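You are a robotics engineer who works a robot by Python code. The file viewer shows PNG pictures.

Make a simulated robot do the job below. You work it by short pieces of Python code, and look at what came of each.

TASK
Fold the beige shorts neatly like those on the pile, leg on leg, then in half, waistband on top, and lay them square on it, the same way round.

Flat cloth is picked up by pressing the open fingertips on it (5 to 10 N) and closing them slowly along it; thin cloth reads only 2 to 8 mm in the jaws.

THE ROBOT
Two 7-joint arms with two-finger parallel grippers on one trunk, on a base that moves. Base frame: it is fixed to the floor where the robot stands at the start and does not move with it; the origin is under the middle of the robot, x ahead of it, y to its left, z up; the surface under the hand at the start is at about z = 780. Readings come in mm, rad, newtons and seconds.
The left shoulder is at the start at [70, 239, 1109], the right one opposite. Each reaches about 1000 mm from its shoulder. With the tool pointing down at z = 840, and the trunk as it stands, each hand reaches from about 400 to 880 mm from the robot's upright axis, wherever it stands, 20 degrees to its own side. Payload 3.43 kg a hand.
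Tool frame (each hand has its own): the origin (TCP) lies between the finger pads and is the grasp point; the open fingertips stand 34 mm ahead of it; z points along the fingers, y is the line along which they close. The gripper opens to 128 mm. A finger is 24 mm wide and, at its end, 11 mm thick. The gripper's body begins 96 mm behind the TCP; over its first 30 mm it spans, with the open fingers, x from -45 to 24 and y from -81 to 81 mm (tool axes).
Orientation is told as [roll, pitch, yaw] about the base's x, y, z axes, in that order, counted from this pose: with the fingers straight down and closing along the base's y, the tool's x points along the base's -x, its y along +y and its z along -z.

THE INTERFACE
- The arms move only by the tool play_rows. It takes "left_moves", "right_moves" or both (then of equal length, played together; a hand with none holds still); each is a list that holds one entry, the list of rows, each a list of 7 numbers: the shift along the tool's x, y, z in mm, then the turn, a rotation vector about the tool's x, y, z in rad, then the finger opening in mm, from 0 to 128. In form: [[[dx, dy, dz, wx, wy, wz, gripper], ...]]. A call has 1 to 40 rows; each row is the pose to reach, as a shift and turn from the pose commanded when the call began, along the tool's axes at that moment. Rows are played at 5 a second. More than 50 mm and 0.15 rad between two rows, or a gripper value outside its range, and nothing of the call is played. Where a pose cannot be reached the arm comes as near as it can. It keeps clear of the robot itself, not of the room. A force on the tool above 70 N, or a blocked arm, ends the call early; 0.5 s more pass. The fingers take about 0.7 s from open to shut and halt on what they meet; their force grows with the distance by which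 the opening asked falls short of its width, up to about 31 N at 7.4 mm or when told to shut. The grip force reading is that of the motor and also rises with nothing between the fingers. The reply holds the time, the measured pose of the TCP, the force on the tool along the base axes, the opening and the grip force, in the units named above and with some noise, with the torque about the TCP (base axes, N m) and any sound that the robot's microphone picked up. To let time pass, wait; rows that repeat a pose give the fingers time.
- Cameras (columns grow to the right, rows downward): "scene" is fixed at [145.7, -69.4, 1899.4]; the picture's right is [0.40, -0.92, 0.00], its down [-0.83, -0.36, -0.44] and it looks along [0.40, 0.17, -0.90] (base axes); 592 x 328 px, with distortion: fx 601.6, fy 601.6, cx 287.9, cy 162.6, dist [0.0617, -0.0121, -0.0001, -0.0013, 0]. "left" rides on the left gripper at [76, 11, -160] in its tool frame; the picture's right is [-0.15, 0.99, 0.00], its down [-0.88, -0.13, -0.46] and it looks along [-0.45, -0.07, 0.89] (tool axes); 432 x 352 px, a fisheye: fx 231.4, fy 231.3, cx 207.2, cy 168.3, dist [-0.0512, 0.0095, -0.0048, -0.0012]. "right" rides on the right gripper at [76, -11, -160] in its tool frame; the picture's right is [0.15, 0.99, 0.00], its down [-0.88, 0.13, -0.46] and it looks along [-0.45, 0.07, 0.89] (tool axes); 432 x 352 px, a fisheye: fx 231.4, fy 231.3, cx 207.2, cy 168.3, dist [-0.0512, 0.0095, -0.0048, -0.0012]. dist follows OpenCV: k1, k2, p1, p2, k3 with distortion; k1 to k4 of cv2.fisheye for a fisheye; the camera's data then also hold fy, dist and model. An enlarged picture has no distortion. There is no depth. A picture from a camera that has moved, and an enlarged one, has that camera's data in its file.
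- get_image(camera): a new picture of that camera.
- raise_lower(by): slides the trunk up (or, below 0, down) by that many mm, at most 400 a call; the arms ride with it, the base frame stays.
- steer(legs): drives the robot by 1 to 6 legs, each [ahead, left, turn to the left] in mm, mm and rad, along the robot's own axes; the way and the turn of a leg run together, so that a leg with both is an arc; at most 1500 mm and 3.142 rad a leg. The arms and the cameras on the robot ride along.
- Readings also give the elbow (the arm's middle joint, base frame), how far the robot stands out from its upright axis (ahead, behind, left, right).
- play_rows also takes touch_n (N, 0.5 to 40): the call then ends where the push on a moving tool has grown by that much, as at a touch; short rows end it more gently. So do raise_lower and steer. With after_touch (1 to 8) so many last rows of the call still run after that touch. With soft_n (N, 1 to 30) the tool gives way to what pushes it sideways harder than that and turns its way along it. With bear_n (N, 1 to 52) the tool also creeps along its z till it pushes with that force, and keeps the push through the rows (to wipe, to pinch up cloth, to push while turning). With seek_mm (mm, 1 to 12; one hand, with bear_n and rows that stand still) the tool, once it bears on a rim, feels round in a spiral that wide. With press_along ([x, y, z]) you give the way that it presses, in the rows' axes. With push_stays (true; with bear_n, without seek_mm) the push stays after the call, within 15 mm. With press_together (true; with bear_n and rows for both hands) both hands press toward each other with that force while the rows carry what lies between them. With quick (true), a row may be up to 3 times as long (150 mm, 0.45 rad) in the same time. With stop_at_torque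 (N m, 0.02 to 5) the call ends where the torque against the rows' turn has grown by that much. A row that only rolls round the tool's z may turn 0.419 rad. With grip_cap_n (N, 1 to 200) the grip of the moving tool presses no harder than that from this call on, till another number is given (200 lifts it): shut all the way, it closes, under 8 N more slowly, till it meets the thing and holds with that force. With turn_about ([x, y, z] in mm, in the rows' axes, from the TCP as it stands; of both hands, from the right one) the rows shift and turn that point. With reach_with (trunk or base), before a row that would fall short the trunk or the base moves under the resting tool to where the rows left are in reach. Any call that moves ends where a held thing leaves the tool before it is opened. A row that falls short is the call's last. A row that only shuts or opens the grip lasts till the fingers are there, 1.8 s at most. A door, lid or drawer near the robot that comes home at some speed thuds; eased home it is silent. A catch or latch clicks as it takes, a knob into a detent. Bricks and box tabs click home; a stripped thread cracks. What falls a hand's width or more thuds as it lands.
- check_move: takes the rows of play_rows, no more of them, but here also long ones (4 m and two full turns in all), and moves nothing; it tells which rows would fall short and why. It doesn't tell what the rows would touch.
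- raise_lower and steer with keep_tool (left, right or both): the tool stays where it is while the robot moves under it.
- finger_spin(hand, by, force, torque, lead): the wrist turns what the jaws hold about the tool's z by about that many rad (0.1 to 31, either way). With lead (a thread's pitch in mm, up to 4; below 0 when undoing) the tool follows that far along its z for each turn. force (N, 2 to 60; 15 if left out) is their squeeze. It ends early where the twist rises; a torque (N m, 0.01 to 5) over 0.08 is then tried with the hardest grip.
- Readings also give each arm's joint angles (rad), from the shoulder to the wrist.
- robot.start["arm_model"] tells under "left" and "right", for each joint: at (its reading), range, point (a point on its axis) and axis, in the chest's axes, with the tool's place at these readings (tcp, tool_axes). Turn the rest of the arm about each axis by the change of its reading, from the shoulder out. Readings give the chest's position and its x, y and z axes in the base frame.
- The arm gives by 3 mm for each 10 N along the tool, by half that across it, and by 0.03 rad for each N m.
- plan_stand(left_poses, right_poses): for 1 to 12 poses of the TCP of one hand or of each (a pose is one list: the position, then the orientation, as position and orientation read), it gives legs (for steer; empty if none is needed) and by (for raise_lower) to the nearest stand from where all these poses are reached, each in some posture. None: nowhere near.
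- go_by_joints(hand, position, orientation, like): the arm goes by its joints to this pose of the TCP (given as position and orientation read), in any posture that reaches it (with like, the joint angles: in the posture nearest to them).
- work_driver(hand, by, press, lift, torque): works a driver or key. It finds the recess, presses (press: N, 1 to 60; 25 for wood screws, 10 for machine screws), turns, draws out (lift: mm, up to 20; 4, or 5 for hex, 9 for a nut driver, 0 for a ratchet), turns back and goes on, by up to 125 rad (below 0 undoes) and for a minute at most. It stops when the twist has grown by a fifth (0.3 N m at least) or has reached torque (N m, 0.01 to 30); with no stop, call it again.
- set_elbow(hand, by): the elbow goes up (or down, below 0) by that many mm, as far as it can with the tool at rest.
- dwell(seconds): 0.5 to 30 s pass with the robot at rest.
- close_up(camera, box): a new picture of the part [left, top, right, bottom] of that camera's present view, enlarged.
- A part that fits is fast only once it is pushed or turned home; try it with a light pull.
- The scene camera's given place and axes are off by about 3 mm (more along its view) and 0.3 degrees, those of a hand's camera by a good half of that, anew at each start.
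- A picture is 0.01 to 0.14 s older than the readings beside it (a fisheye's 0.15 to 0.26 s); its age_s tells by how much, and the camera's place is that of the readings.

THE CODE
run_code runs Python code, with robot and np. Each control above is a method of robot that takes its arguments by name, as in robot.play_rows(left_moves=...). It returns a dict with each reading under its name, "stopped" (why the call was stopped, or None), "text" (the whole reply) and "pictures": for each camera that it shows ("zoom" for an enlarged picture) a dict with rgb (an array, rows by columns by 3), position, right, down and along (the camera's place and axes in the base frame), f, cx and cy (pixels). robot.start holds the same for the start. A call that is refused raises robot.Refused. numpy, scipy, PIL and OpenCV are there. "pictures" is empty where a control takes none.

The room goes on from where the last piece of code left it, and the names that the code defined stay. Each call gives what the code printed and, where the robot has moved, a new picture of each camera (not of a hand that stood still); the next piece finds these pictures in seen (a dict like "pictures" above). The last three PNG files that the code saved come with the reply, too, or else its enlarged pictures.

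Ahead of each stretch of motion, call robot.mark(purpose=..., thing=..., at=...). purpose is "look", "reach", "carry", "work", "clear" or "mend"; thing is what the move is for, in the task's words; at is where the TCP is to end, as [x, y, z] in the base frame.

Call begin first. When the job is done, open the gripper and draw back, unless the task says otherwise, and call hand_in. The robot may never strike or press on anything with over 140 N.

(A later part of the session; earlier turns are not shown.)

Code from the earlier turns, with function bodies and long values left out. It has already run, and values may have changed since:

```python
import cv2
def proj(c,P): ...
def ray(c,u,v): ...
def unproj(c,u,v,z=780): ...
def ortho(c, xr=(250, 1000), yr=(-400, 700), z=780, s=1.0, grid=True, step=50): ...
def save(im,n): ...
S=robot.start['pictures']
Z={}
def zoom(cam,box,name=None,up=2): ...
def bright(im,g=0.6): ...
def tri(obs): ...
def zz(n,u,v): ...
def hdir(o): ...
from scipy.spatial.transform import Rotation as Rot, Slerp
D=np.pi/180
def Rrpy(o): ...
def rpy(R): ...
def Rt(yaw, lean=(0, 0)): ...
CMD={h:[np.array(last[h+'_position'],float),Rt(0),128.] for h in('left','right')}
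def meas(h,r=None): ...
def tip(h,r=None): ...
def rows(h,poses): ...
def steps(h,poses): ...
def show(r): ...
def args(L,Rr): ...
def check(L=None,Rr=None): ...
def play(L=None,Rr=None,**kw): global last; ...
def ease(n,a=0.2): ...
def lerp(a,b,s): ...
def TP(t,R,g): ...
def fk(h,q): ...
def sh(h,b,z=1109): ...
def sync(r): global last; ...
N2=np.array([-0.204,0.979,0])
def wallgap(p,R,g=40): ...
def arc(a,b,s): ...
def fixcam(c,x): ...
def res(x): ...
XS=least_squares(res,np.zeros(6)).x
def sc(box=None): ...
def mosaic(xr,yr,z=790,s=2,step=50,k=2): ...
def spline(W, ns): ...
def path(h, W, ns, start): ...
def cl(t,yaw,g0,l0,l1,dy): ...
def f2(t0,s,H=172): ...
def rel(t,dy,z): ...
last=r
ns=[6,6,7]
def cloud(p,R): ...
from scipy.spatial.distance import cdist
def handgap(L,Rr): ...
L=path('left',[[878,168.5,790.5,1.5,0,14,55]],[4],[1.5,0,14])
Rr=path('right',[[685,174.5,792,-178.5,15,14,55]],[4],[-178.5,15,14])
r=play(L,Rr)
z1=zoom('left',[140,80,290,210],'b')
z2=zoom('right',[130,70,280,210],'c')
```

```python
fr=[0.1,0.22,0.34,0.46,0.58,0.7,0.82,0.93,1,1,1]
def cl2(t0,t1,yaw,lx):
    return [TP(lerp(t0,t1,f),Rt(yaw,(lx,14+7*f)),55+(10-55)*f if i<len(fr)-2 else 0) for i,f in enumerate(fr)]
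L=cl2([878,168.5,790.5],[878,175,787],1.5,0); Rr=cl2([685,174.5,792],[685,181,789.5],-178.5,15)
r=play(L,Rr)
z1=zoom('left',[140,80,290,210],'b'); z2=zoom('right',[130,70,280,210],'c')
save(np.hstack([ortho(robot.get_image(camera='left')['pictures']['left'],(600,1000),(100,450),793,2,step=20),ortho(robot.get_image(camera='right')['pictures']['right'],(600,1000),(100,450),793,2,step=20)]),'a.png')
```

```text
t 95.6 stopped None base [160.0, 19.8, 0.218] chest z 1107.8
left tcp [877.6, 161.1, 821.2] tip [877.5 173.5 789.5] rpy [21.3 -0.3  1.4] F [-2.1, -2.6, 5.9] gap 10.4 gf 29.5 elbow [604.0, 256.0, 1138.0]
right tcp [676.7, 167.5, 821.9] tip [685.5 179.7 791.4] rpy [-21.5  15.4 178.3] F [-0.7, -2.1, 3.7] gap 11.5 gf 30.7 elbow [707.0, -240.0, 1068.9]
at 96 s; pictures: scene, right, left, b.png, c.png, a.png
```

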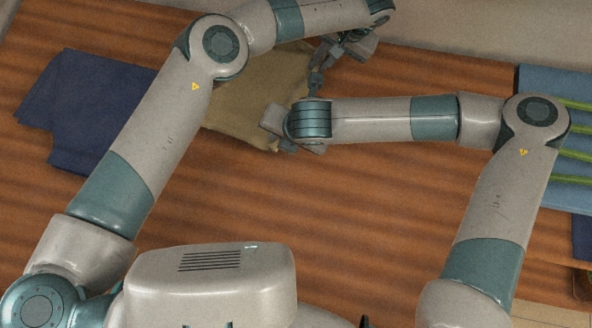

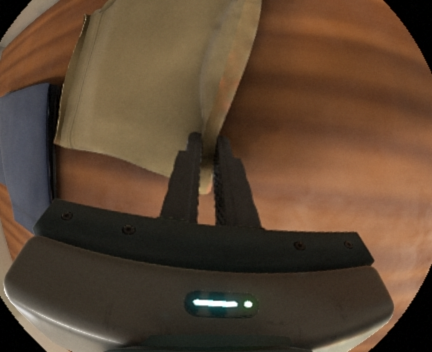

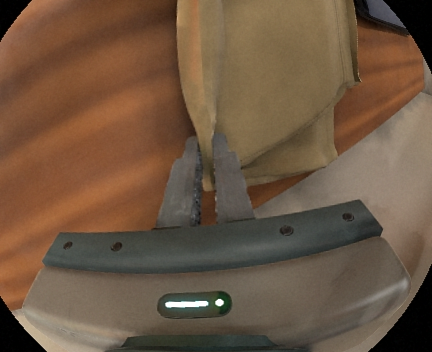

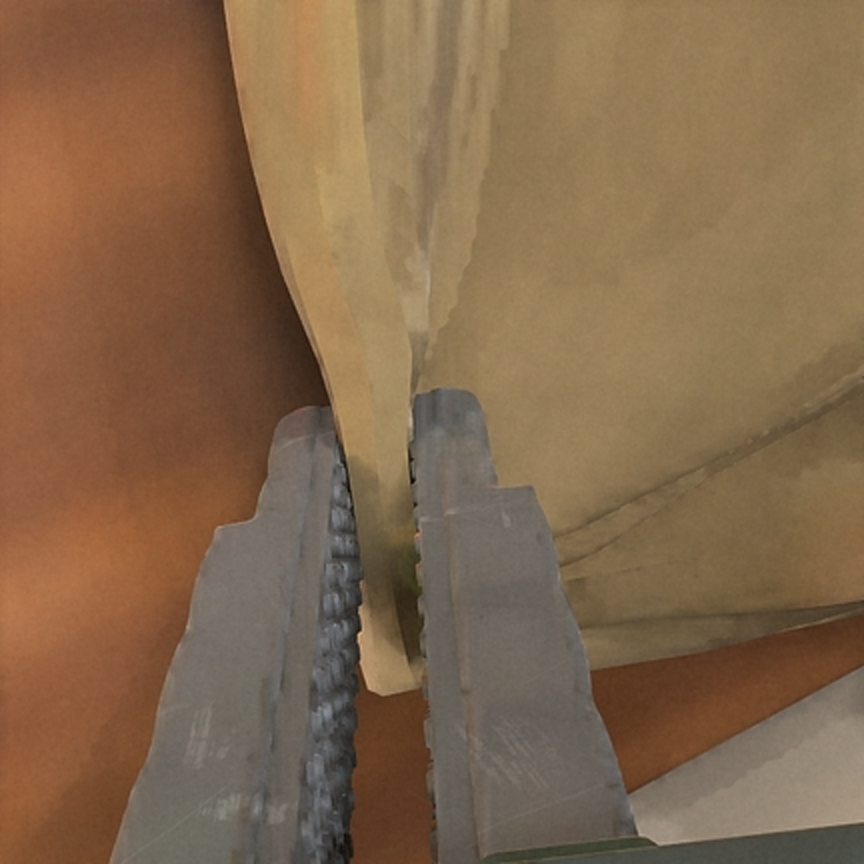

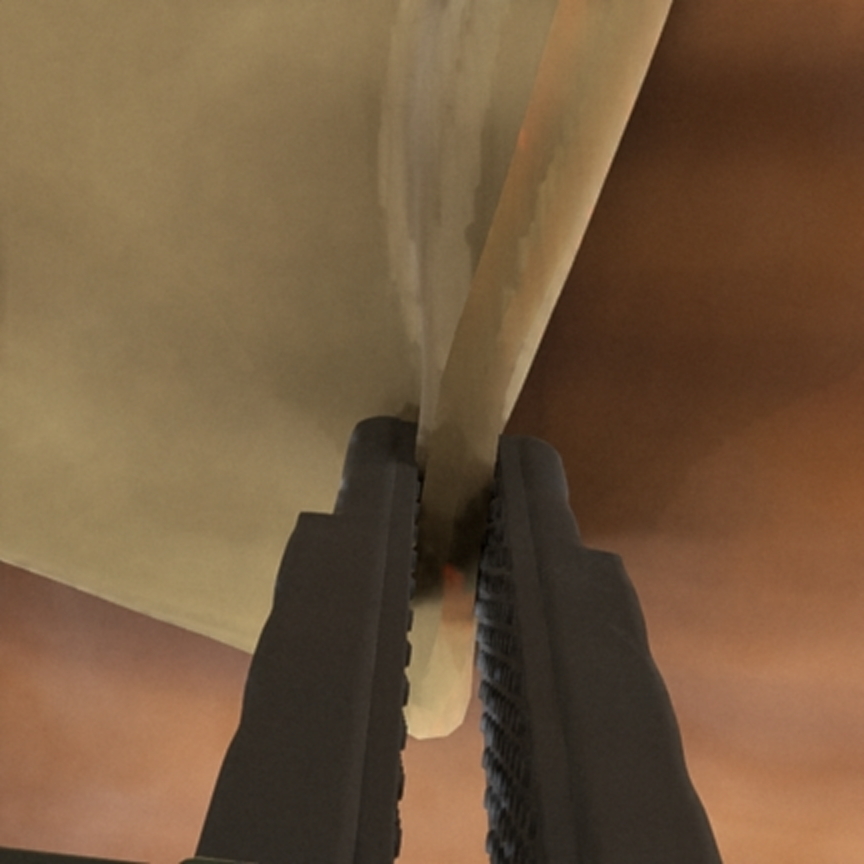

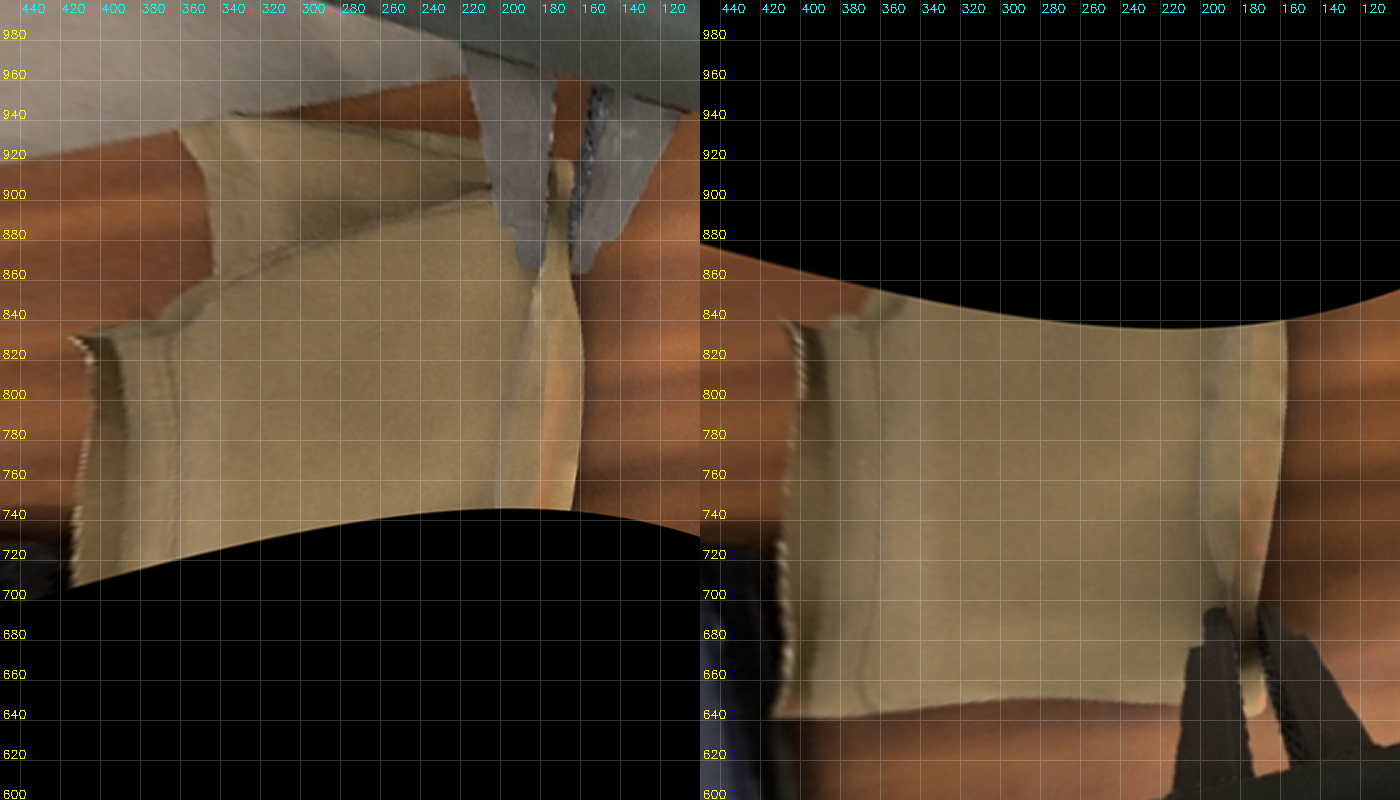

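```python
Pk=np.array([[640,405],[834,408],[650,157],[915,150.]]); Pl=np.array([[463,390],[443.5,586],[728,426],[698,698.]])
a=Pk-Pk.mean(0); b=Pl-Pl.mean(0); PSI=np.arctan2((a[:,0]*b[:,1]-a[:,1]*b[:,0]).sum(),(a*b).sum())/D
def R2(p): return np.array([[np.cos(p*D),-np.sin(p*D)],[np.sin(p*D),np.cos(p*D)]])
def toPile(p): return (np.asarray(p)[...,:2]-Pk.mean(0))@R2(PSI).T+Pl.mean(0)
tl0,tr0=tip('left'),tip('right'); M0=(tl0+tr0)/2; OFF=(tl0-tr0)/2
print('psi',PSI,toPile(Pk)-Pl,'grips end',toPile(tl0),toPile(tr0))
ME=toPile(M0); AX=R2(PSI)@np.array([0.035,-1]); AX/=np.linalg.norm(AX); print(ME,AX)
def packposes(Q):
    # rows of: mid x,y,z, psi, lean toward tail, side lean of right hand, gap
    L=[];Rr=[]
    for q in Q:
        Rz=Rot.from_euler('z',q[3]*D).as_matrix(); g=float(np.clip(q[6],0,128))
        L.append(TP(q[:3]+Rz@OFF,Rz@Rt(1.5,(0,q[4])),g)); Rr.append(TP(q[:3]-Rz@OFF,Rz@Rt(-178.5,(q[5],q[4])),g))
    return L,Rr
H0=np.r_[ME-AX*262,1078]
W=[[*M0,0,21,15,0],[M0[0]-8,M0[1]+22,900,0,10,15,0],[M0[0]-40,M0[1]+65,1045,6,0,15,0],[610,385,1085,48,0,15,0],[H0[0]+22,H0[1]-28,1082,PSI-9,0,15,0],[*H0,PSI,0,15,0]]
Q=spline(W,[6,6,8,8,4]); L,Rr=packposes(Q)
print(handgap(L,Rr)); print([round(wallgap(*p)) for p in L]); check(L,Rr)
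```

```text
psi 96.17747134636889 [[  8.7   2.5]
 [  4.4  -1. ]
 [-10.8   3.1]
 [ -2.3  -4.7]] grips end [676.4 653.5] [690.8 461.9]
[683.6 557.7] [1.  0.1]
[46, 46, 46, 46, 47, 47, 47, 47, 47, 47, 47, 47, 47, 47, 47, 47, 47, 47, 47, 47, 47, 47, 47, 47, 47, 47, 47, 47, 47, 47, 47, 47]
[52, 51, 50, 49, 49, 48, 48, 49, 51, 55, 60, 67, 76, 85, 90, 99, 110, 124, 141, 159, 180, 205, 234, 265, 295, 321, 343, 358, 370, 381, 389, 394]
left 32 max step 38.9 mm 0.112 rad
right 32 max step 30.6 mm 0.112 rad
every row is in reach
at 96 s; pictures: scene
```

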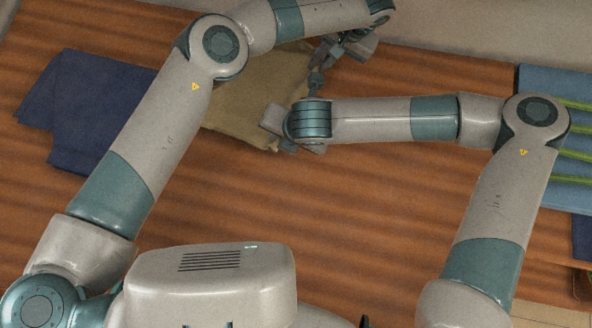

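```python
robot.mark(purpose='carry',thing='folded beige shorts to the pile',at=[685,558,858])
W=[[*M0,0,21,15,0],[M0[0]-1,M0[1]+2,M0[2]+10,0,20.5,15,0],[M0[0]-10,M0[1]+24,905,0,10,15,0],[M0[0]-40,M0[1]+60,1045,5,1,15,0],[M0[0]-50,M0[1]+70,1068,8,0,15,0]]
Q=spline(W,[1,5,5,2]); L,Rr=packposes(Q); QL=Q[-1]
r=play(L,Rr)
zoom('scene',[170,0,400,200],'a');zoom('left',[110,0,330,200],'b'); zoom('right',[110,0,330,220],'c')
```

```text
t 98.7 stopped stopped in row 13 (left hand): the arm was blocked (forearm on something outside); the commanded pose is now the measured one base [158.7, 20.1, 0.218] chest z 1107.6
left tcp [833.3, 237.6, 1065.1] tip [ 832.4  238.6 1031.1] rpy [1.9 1.4 5.9] F [1.0, 0.1, -0.3] gap 9.6 gf 26.4 elbow [543.0, 405.0, 1282.0]
right tcp [636.6, 229.7, 1081.6] tip [ 645.1  231.1 1048.7] rpy [  -0.6   14.7 -173.1] F [-0.5, -0.5, -1.3] gap 11.1 gf 30.6 elbow [663.0, -103.0, 1277.0]
at 100 s; hardest press of base, trunk or arm so far: 74 N; pictures: scene, right, left, a.png, b.png, c.png
```

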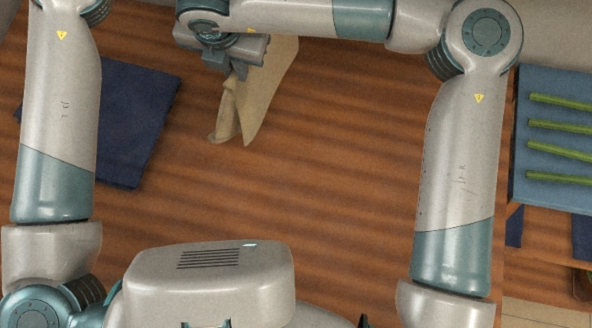

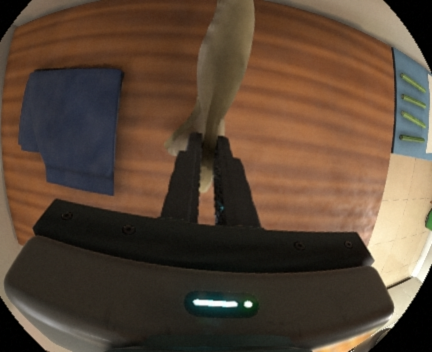

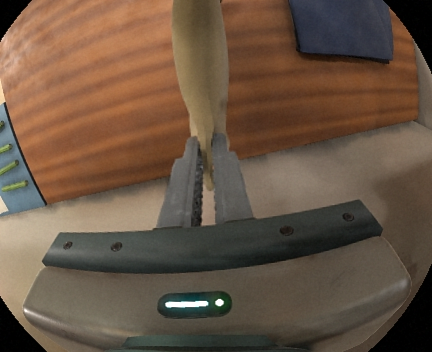

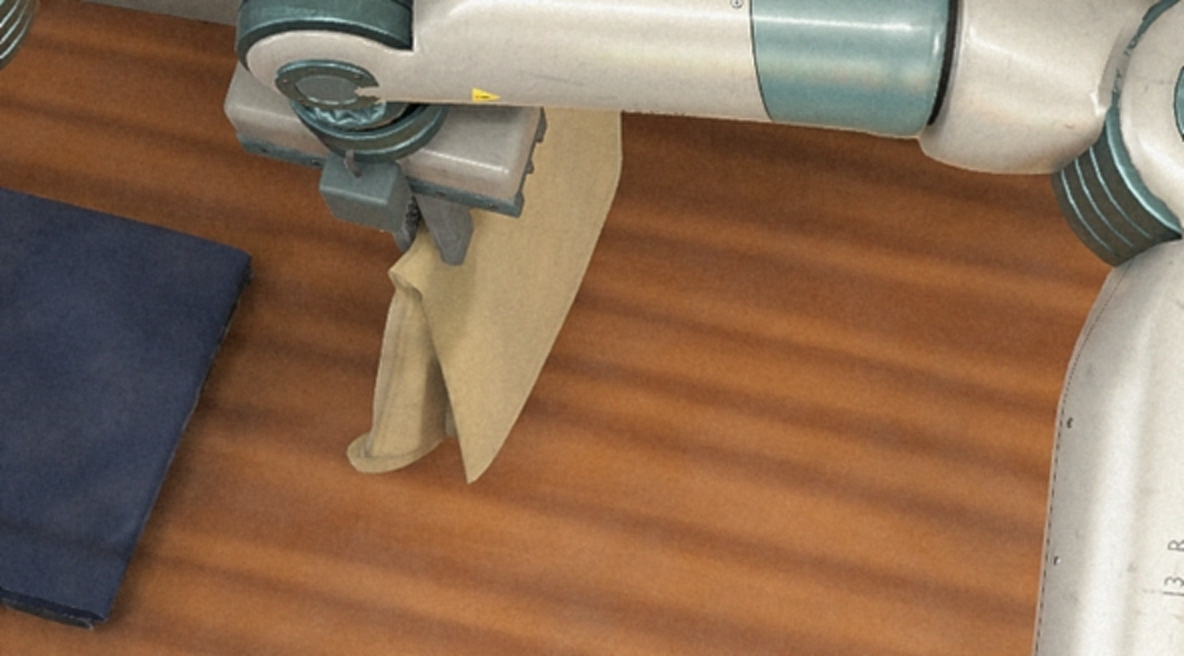

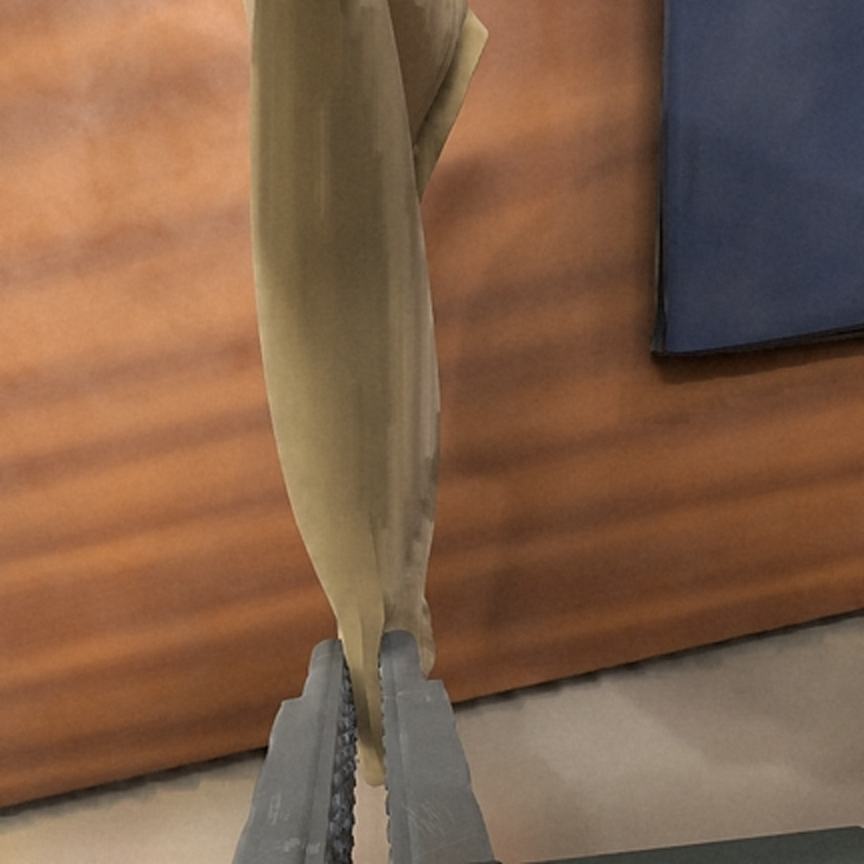

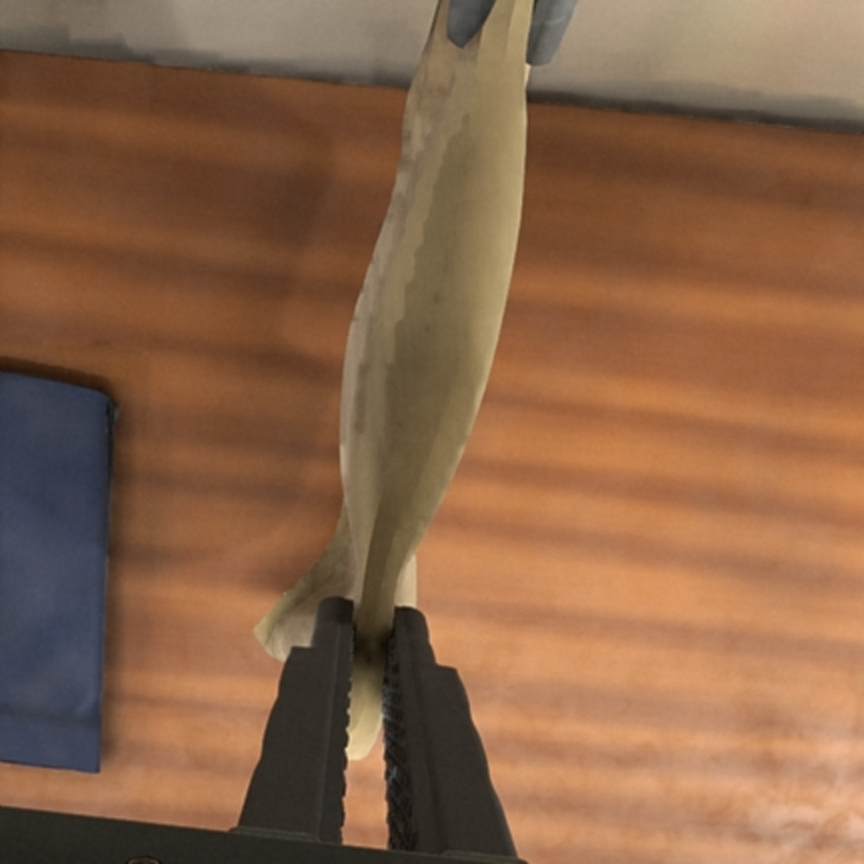

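```python
print(last['text'])
for n,b in {'a':[385,250,432,352],'b':[0,250,50,352],'c':[395,120,432,280]}.items():
    try:
        z=zoom('left',b,n); print(n,z['f'],z['cx'],z['cy'],[np.round(np.arcsin(ray(z,u,v)[2])/D) for u,v in[(0,0),(431,0),(0,431),(431,431)]])
        save(cv2.resize(bright(z['rgb'],0.8),None,fx=2,fy=2),n+'.png')
    except Exception as e: print(e)
```

```text
time: 98.7
left_position: [833.3, 237.6, 1065.1]
left_orientation: [0.033, 0.024, 0.103]
left_ft_force: [1.0, 0.1, -0.3]
left_wrist_torque: [0.01, 0.22, 0.03]
left_finger_gap: 9.6
left_gripper_force: 26.4
left_joint angles: [2.014, 0.201, -1.864, 1.112, 2.032, -1.632, 0.735]
left_elbow: [543.0, 405.0, 1282.0]
right_position: [636.6, 229.7, 1081.6]
right_orientation: [-0.01, 0.257, -3.021]
right_ft_force: [-0.5, -0.5, -1.3]
right_wrist_torque: [0.07, -0.11, 0.01]
right_finger_gap: 11.1
right_gripper_force: 30.6
right_joint angles: [1.965, 0.049, -1.447, 1.733, -1.417, 1.695, 1.798]
right_elbow: [663.0, -103.0, 1277.0]
left joints allow a turn about the tool's z of: [3.665, -2.443]
right joints allow a turn about the tool's z of: [1.222, -4.712]
the left forearm leant on something, up to 75 N
trunk travel left (down, up): [-586.0, 354.0]
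robot x, y, heading: [158.7, 20.1, 0.218]
stands out: [770.0, 300.0, 380.0, 310.0]
chest position: [166.9, 18.0, 1107.6]
chest axes: [[0.9757, 0.219, -0.0064], [-0.219, 0.9757, 0.0009], [0.0064, 0.0006, 1.0]]
hardest press of base, trunk or arm so far: 74 N
stops so far: 2
stopped in row 13 (left hand): the arm was blocked (forearm on something outside); the commanded pose is now the measured one
a 263.1 -132.4 -132.4 [np.float64(-33.0), np.float64(-15.0), np.float64(1.0), np.float64(2.0)]
b 257.1 551.1 -119.5 [np.float64(-18.0), np.float64(-36.0), np.float64(-1.0), np.float64(0.0)]
c 172.1 62.8 62.8 [np.float64(-72.0), np.float64(-25.0), np.float64(0.0), np.float64(2.0)]
at 102 s; hardest press of base, trunk or arm so far: 74 N; pictures: a.png, b.png, c.png
```

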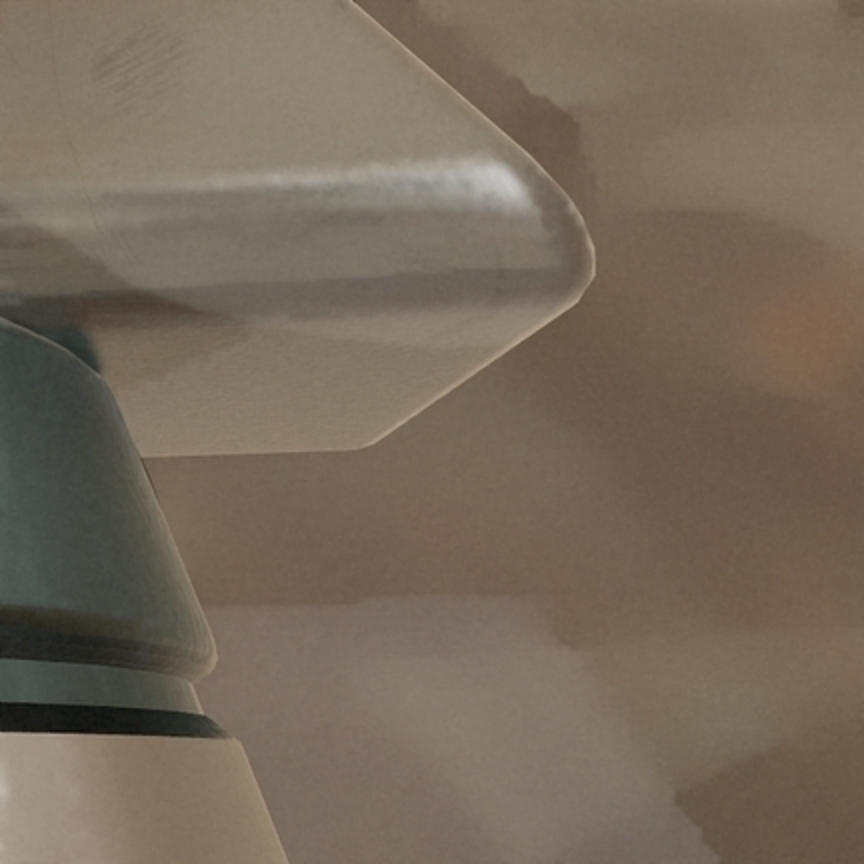

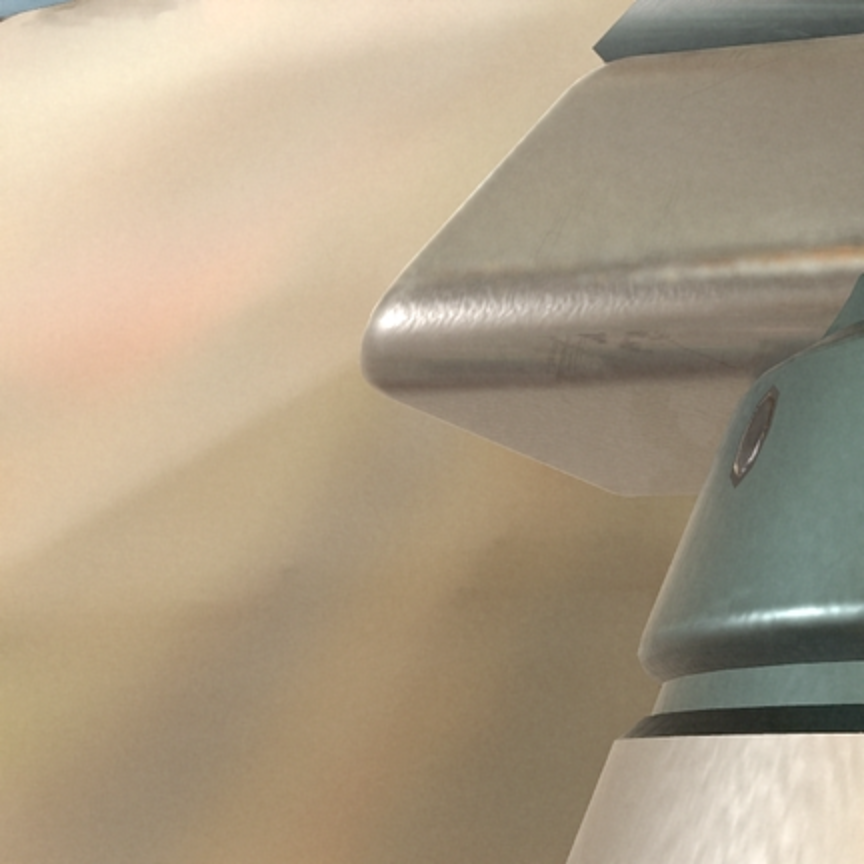

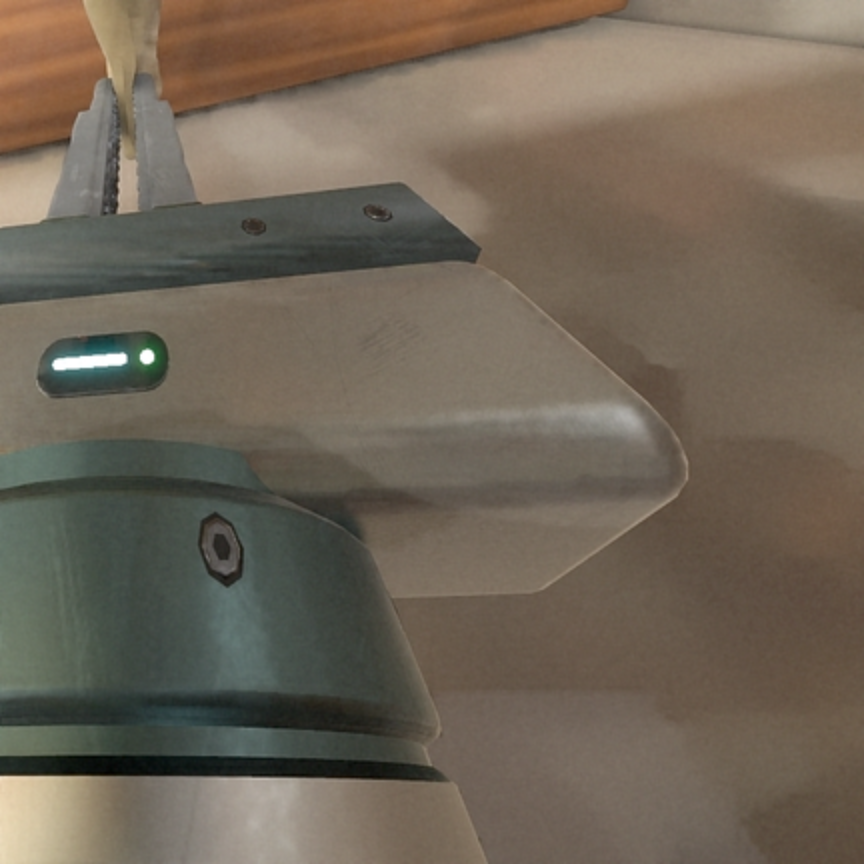

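```python
robot.mark(purpose='mend',thing='forearm clear of the obstacle overhead',at=[790,245,1060])
for h in('left','right'): CMD[h][0],CMD[h][1]=meas(h)
def blend(h,P,k):
    # fade the present offset from the planned start out over k rows
    p0,Ra,_=CMD[h]; dp=p0-P[0][0]; dr=Rot.from_matrix(Ra@P[0][1].T).as_rotvec(); out=[]
    for i,(p,R,g) in enumerate(P[1:]):
        w=max(0,1-(i+1)/k); out.append((p+dp*w,Rot.from_rotvec(dr*w).as_matrix()@R,g))
    return out
W=[[739,235,1031,5,1,15,0],[730,236,1022,7,12,15,0],[695,245,1032,14,31,15,0]]
Q=np.vstack([W[0],spline(W,[3,5])]); L,Rr=packposes(Q); QL=Q[-1]
L=blend('left',L,3); Rr=blend('right',Rr,4)
def wrist(P): return P[0]-236*P[1][:,2]
print([round(wrist(p)[2]) for p in L],[round(wrist(p)[2]) for p in Rr],handgap(L,Rr))
check(L,Rr); r=play(L,Rr); print(r['left_joint angles'])
for n,b in {'a':[360,200,432,352],'b':[370,100,432,260]}.items():
    z=zoom('left',b,n); print(n,[np.round(np.arcsin(ray(z,u,v)[2])/D) for u,v in[(0,0),(431,0),(0,431),(431,431)]])
    save(cv2.resize(bright(z['rgb'],0.8),None,fx=2,fy=2),n+'.png')
zoom('right',[0,100,70,300],'c')
```

```text
[1295, 1290, 1285, 1281, 1277, 1272, 1267, 1262] [1300, 1291, 1282, 1274, 1269, 1265, 1260, 1256] [43, 45, 46, 46, 46, 45, 44, 43]
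left 8 max step 10.0 mm 0.074 rad
right 8 max step 9.7 mm 0.078 rad
every row is in reach
t 103.9 stopped stopped in row 7 (left hand): the arm was blocked (hand on something outside); the commanded pose is now the measured one base [159.7, 18.5, 0.229] chest z 1106.4
left tcp [814.0, 263.5, 1053.8] tip [ 812.5  273.1 1021.2] rpy [16.6 -0.9 11.8] F [-1.5, -1.0, -1.0] gap 9.2 gf 26.2 elbow [546.0, 376.0, 1291.0]
right tcp [615.0, 222.6, 1055.0] tip [ 622.   233.9 1023.7] rpy [ -17.5   15.3 -171.8] F [0.8, -0.1, -1.1] gap 10.7 gf 31.1 elbow [693.0, -177.0, 1225.0]
[2.046, 0.122, -1.965, 1.15, 1.932, -1.712, 0.885]
a [np.float64(-47.0), np.float64(-4.0), np.float64(2.0), np.float64(11.0)]
b [np.float64(-41.0), np.float64(-13.0), np.float64(-13.0), np.float64(1.0)]
at 106 s; hardest press of base, trunk or arm so far: 74 N; pictures: scene, right, left, a.png, b.png, c.png
```

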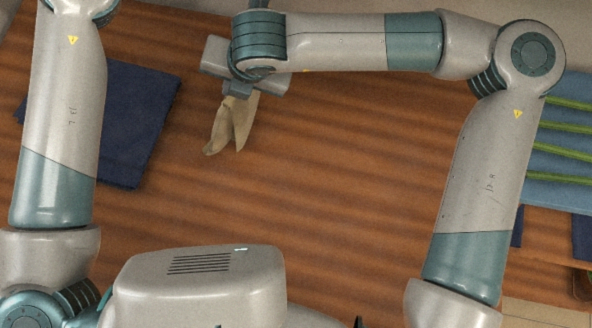

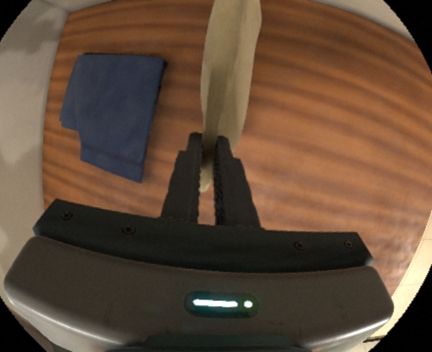

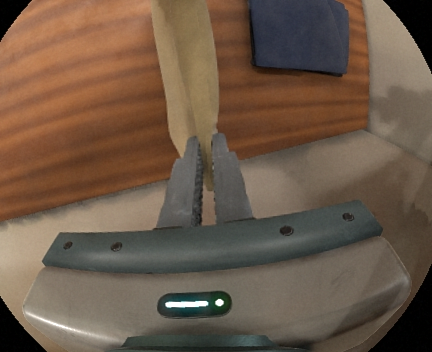

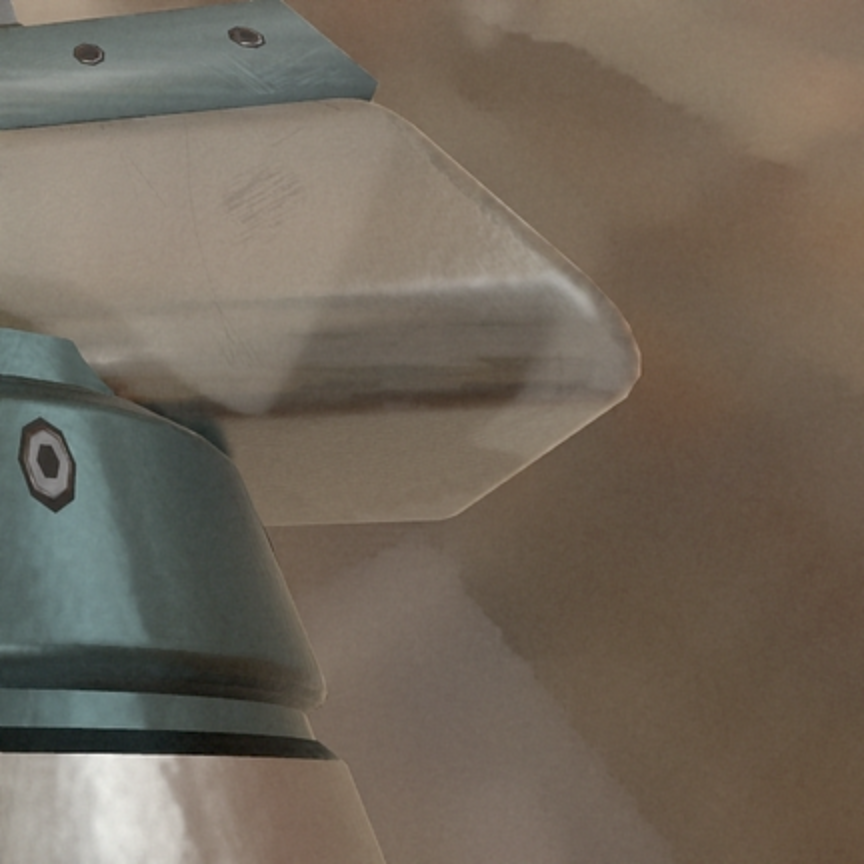

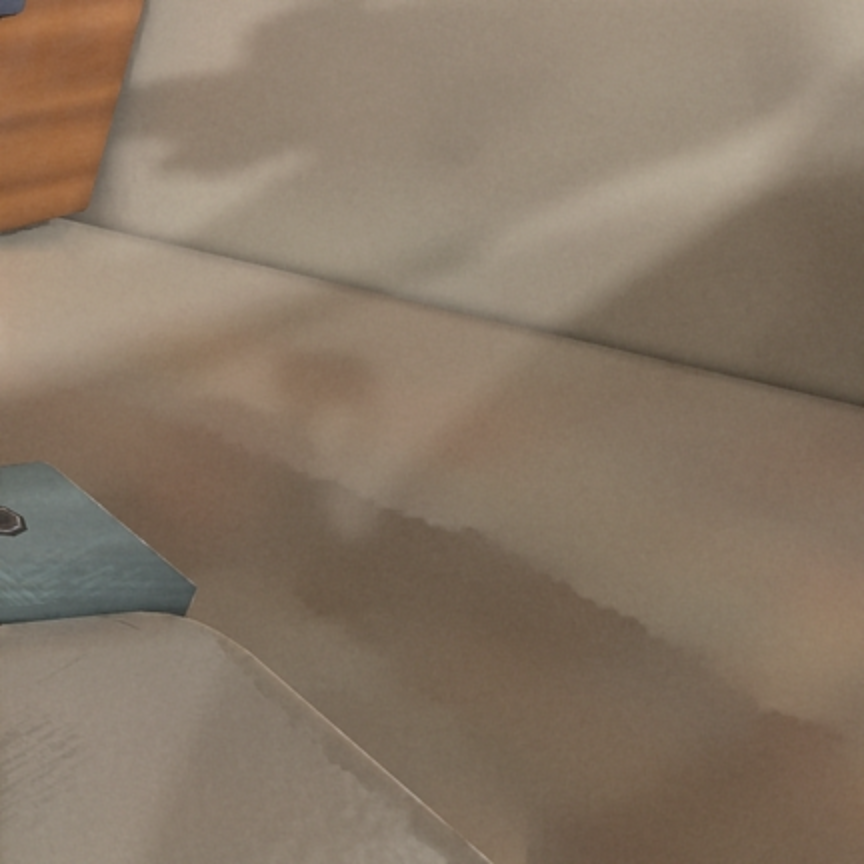

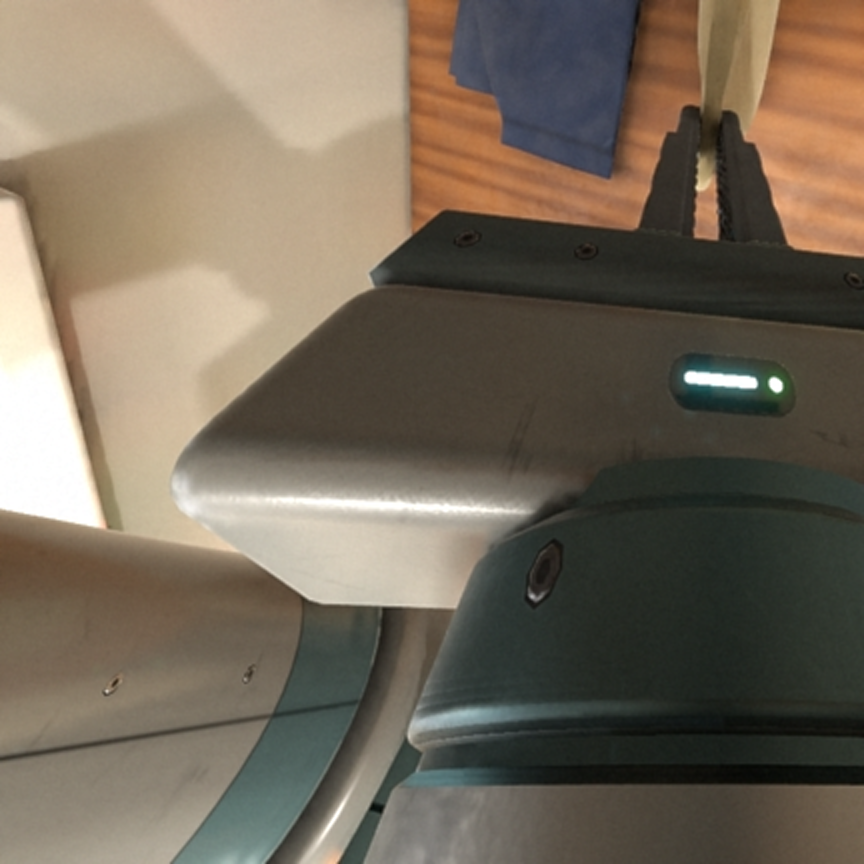

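```python
print(last['text'].split('joints allow')[-1])
def links(h,r):
    P,t,R=fk(h,r[h+'_joint angles']); C=np.array(r['chest axes']).T; c=np.array(r['chest position'])
    return P@C.T+c, C@t+c
print(links('left',last)); 
def onwall(o,n=N2,d=705):
    c=o[0]; v=ray(*o); t=(d-n@c['position'])/(n@v); return c['position']+t*v
print('cam',Z['c']['position'])
for u,v in[(0,190),(22,197),(103,528),(60,370)]:
    print([onwall(zz('c',u,v),d=d) for d in(705,655,605,405)],np.arcsin(ray(*zz('c',u,v))[2])/D)
for n,b in {'a':[0,170,40,260],'b':[0,230,60,352],'c':[0,20,90,170]}.items():
    z=zoom('right',b,n); print(n,[np.round(np.arcsin(ray(z,u,v)[2])/D) for u,v in[(0,0),(431,0),(0,431),(431,431)]])
```

```text
a turn about the tool's z of: [1.047, -4.712]
the left wrist leant on something, up to 74 N
trunk travel left (down, up): [-587.0, 353.0]
robot x, y, heading: [159.7, 18.5, 0.229]
stands out: [740.0, 300.0, 360.0, 370.0]
chest position: [158.8, 28.5, 1106.4]
chest axes: [[0.9743, 0.2252, -0.0019], [-0.2252, 0.9743, -0.0095], [-0.0002, 0.0097, 1.0]]
hardest press of base, trunk or arm so far: 74 N
stops so far: 3
stopped in row 7 (left hand): the arm was blocked (hand on something outside); the commanded pose is now the measured one
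(array([[ 186.2,  201.6, 1105.4],
       [ 169.1,  275.8, 1104.8],
       [ 275.9,  317. , 1163.2],
       [ 540.5,  386.1, 1290.4],
       [ 642.2,  339. , 1300.1],
       [ 819.4,  195. , 1283.7],
       [ 817.2,  210.6, 1231. ]]), array([ 810.2,  262. , 1057.6]))
cam [ 654.   190.  1224.8]
[array([ 345.2,  792.1, 1101.2]), array([ 368.8,  745.9, 1110.7]), array([ 392.5,  699.8, 1120.1]), array([ 487.2,  515.2, 1158. ])] -10.35243238307926
[array([ 336.7,  790.3, 1093.5]), array([ 361. ,  744.3, 1103.5]), array([ 385.3,  698.3, 1113.6]), array([ 482.6,  514.2, 1153.9])] -10.94661756022086
[array([ -50.2,  709.7, 1095.7]), array([   3.7,  669.8, 1105.6]), array([  57.7,  630. , 1115.5]), array([ 273.6,  470.7, 1155.1])] -8.38904979737516
[array([ 157.4,  752.9, 1096.4]), array([ 195.4,  709.8, 1106.3]), array([ 233.5,  666.6, 1116.1]), array([ 385.7,  494.1, 1155.5])] -9.704874299068976
a [np.float64(-18.0), np.float64(-34.0), np.float64(-14.0), np.float64(-25.0)]
b [np.float64(-9.0), np.float64(-49.0), np.float64(-2.0), np.float64(-13.0)]
c [np.float64(-14.0), np.float64(-33.0), np.float64(-11.0), np.float64(-74.0)]
at 107 s; hardest press of base, trunk or arm so far: 74 N; pictures: a.png, b.png, c.png
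```

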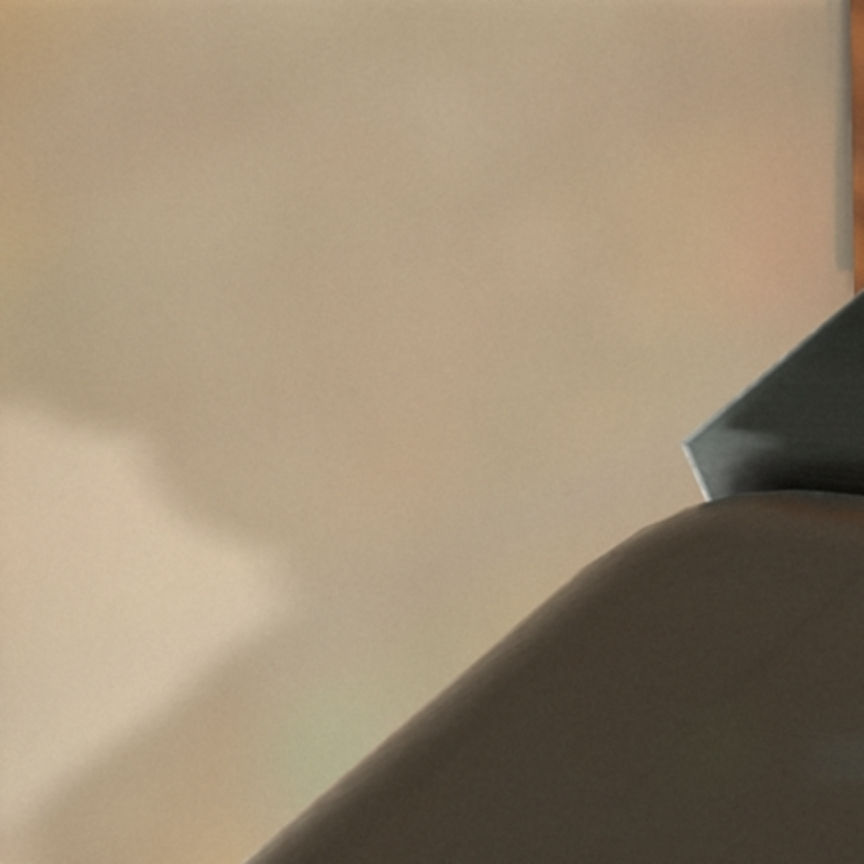

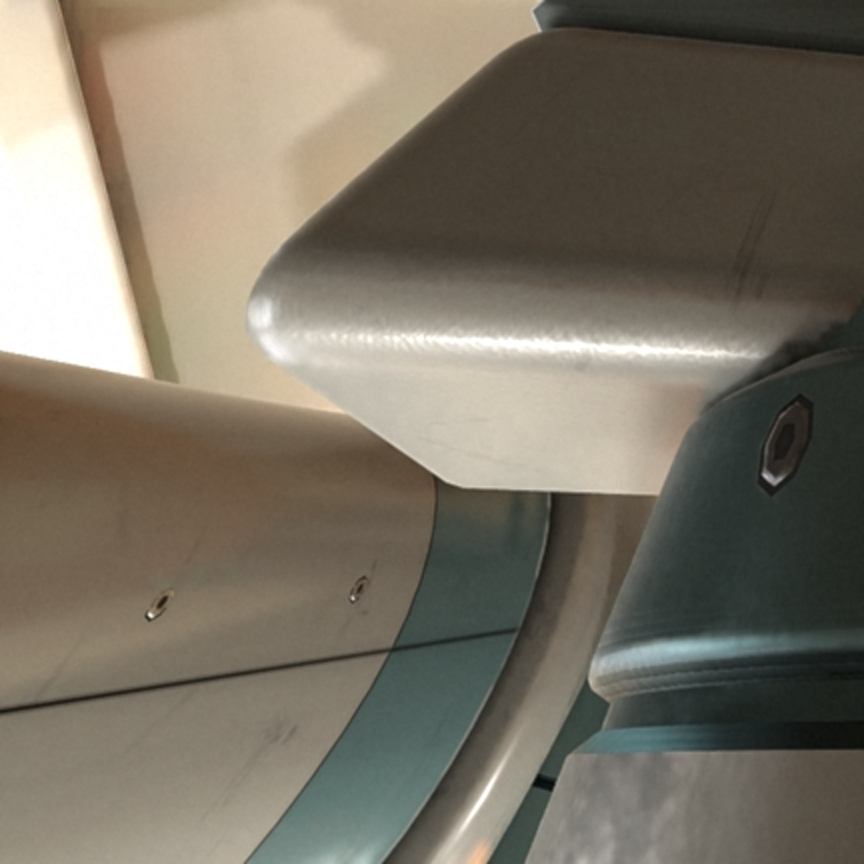

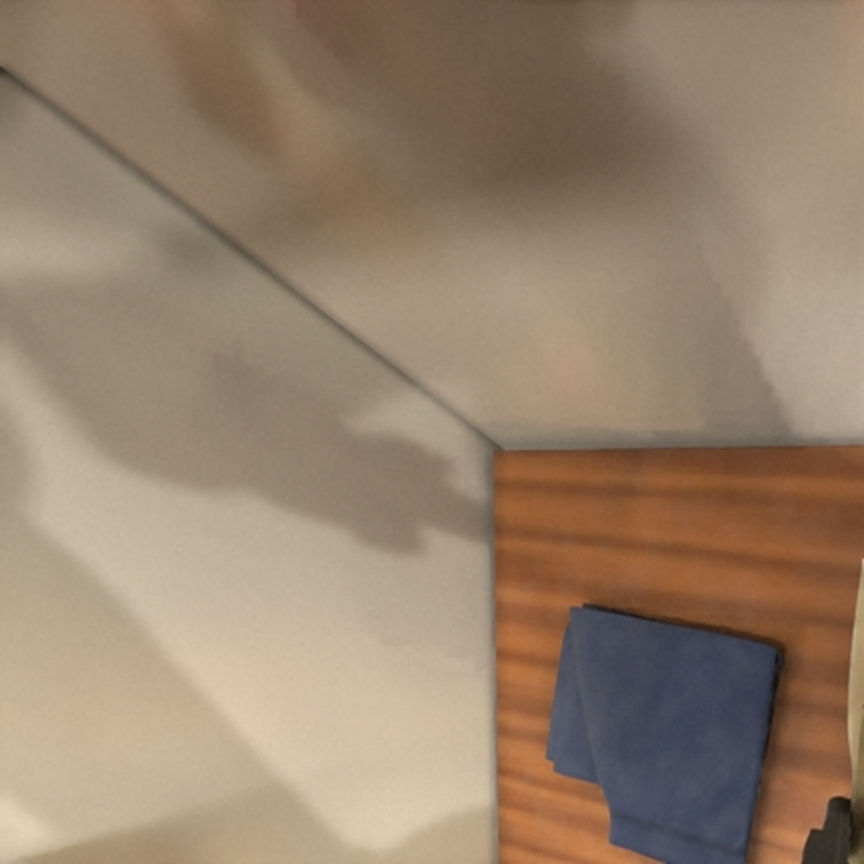

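```python
for n,b in {'a':[0,100,70,300],'b':[0,60,120,330]}.items():
    z=zoom('right',b,n); save(cv2.resize(z['rgb'][:, :150],None,fx=2.5,fy=2.5,interpolation=cv2.INTER_CUBIC),n+'.png')
Z['c']=sc([180,60,300,170]); save(cv2.resize(Z['c']['rgb'],None,fx=2,fy=2),'c.png')
lc=robot.get_image(camera='left')['pictures']['left']; rc=robot.get_image(camera='right')['pictures']['right']
c0=fixcam(S['scene'],XS)
print('head',[unproj(c0,287,247,z) for z in(1300,1400,1500)])
```

```text
head [array([ 322.6,    5.5, 1300. ]), array([ 293.2,   -7.1, 1400. ]), array([ 263.8,  -19.7, 1500. ])]
at 107 s; hardest press of base, trunk or arm so far: 74 N; pictures: a.png, b.png, c.png
```

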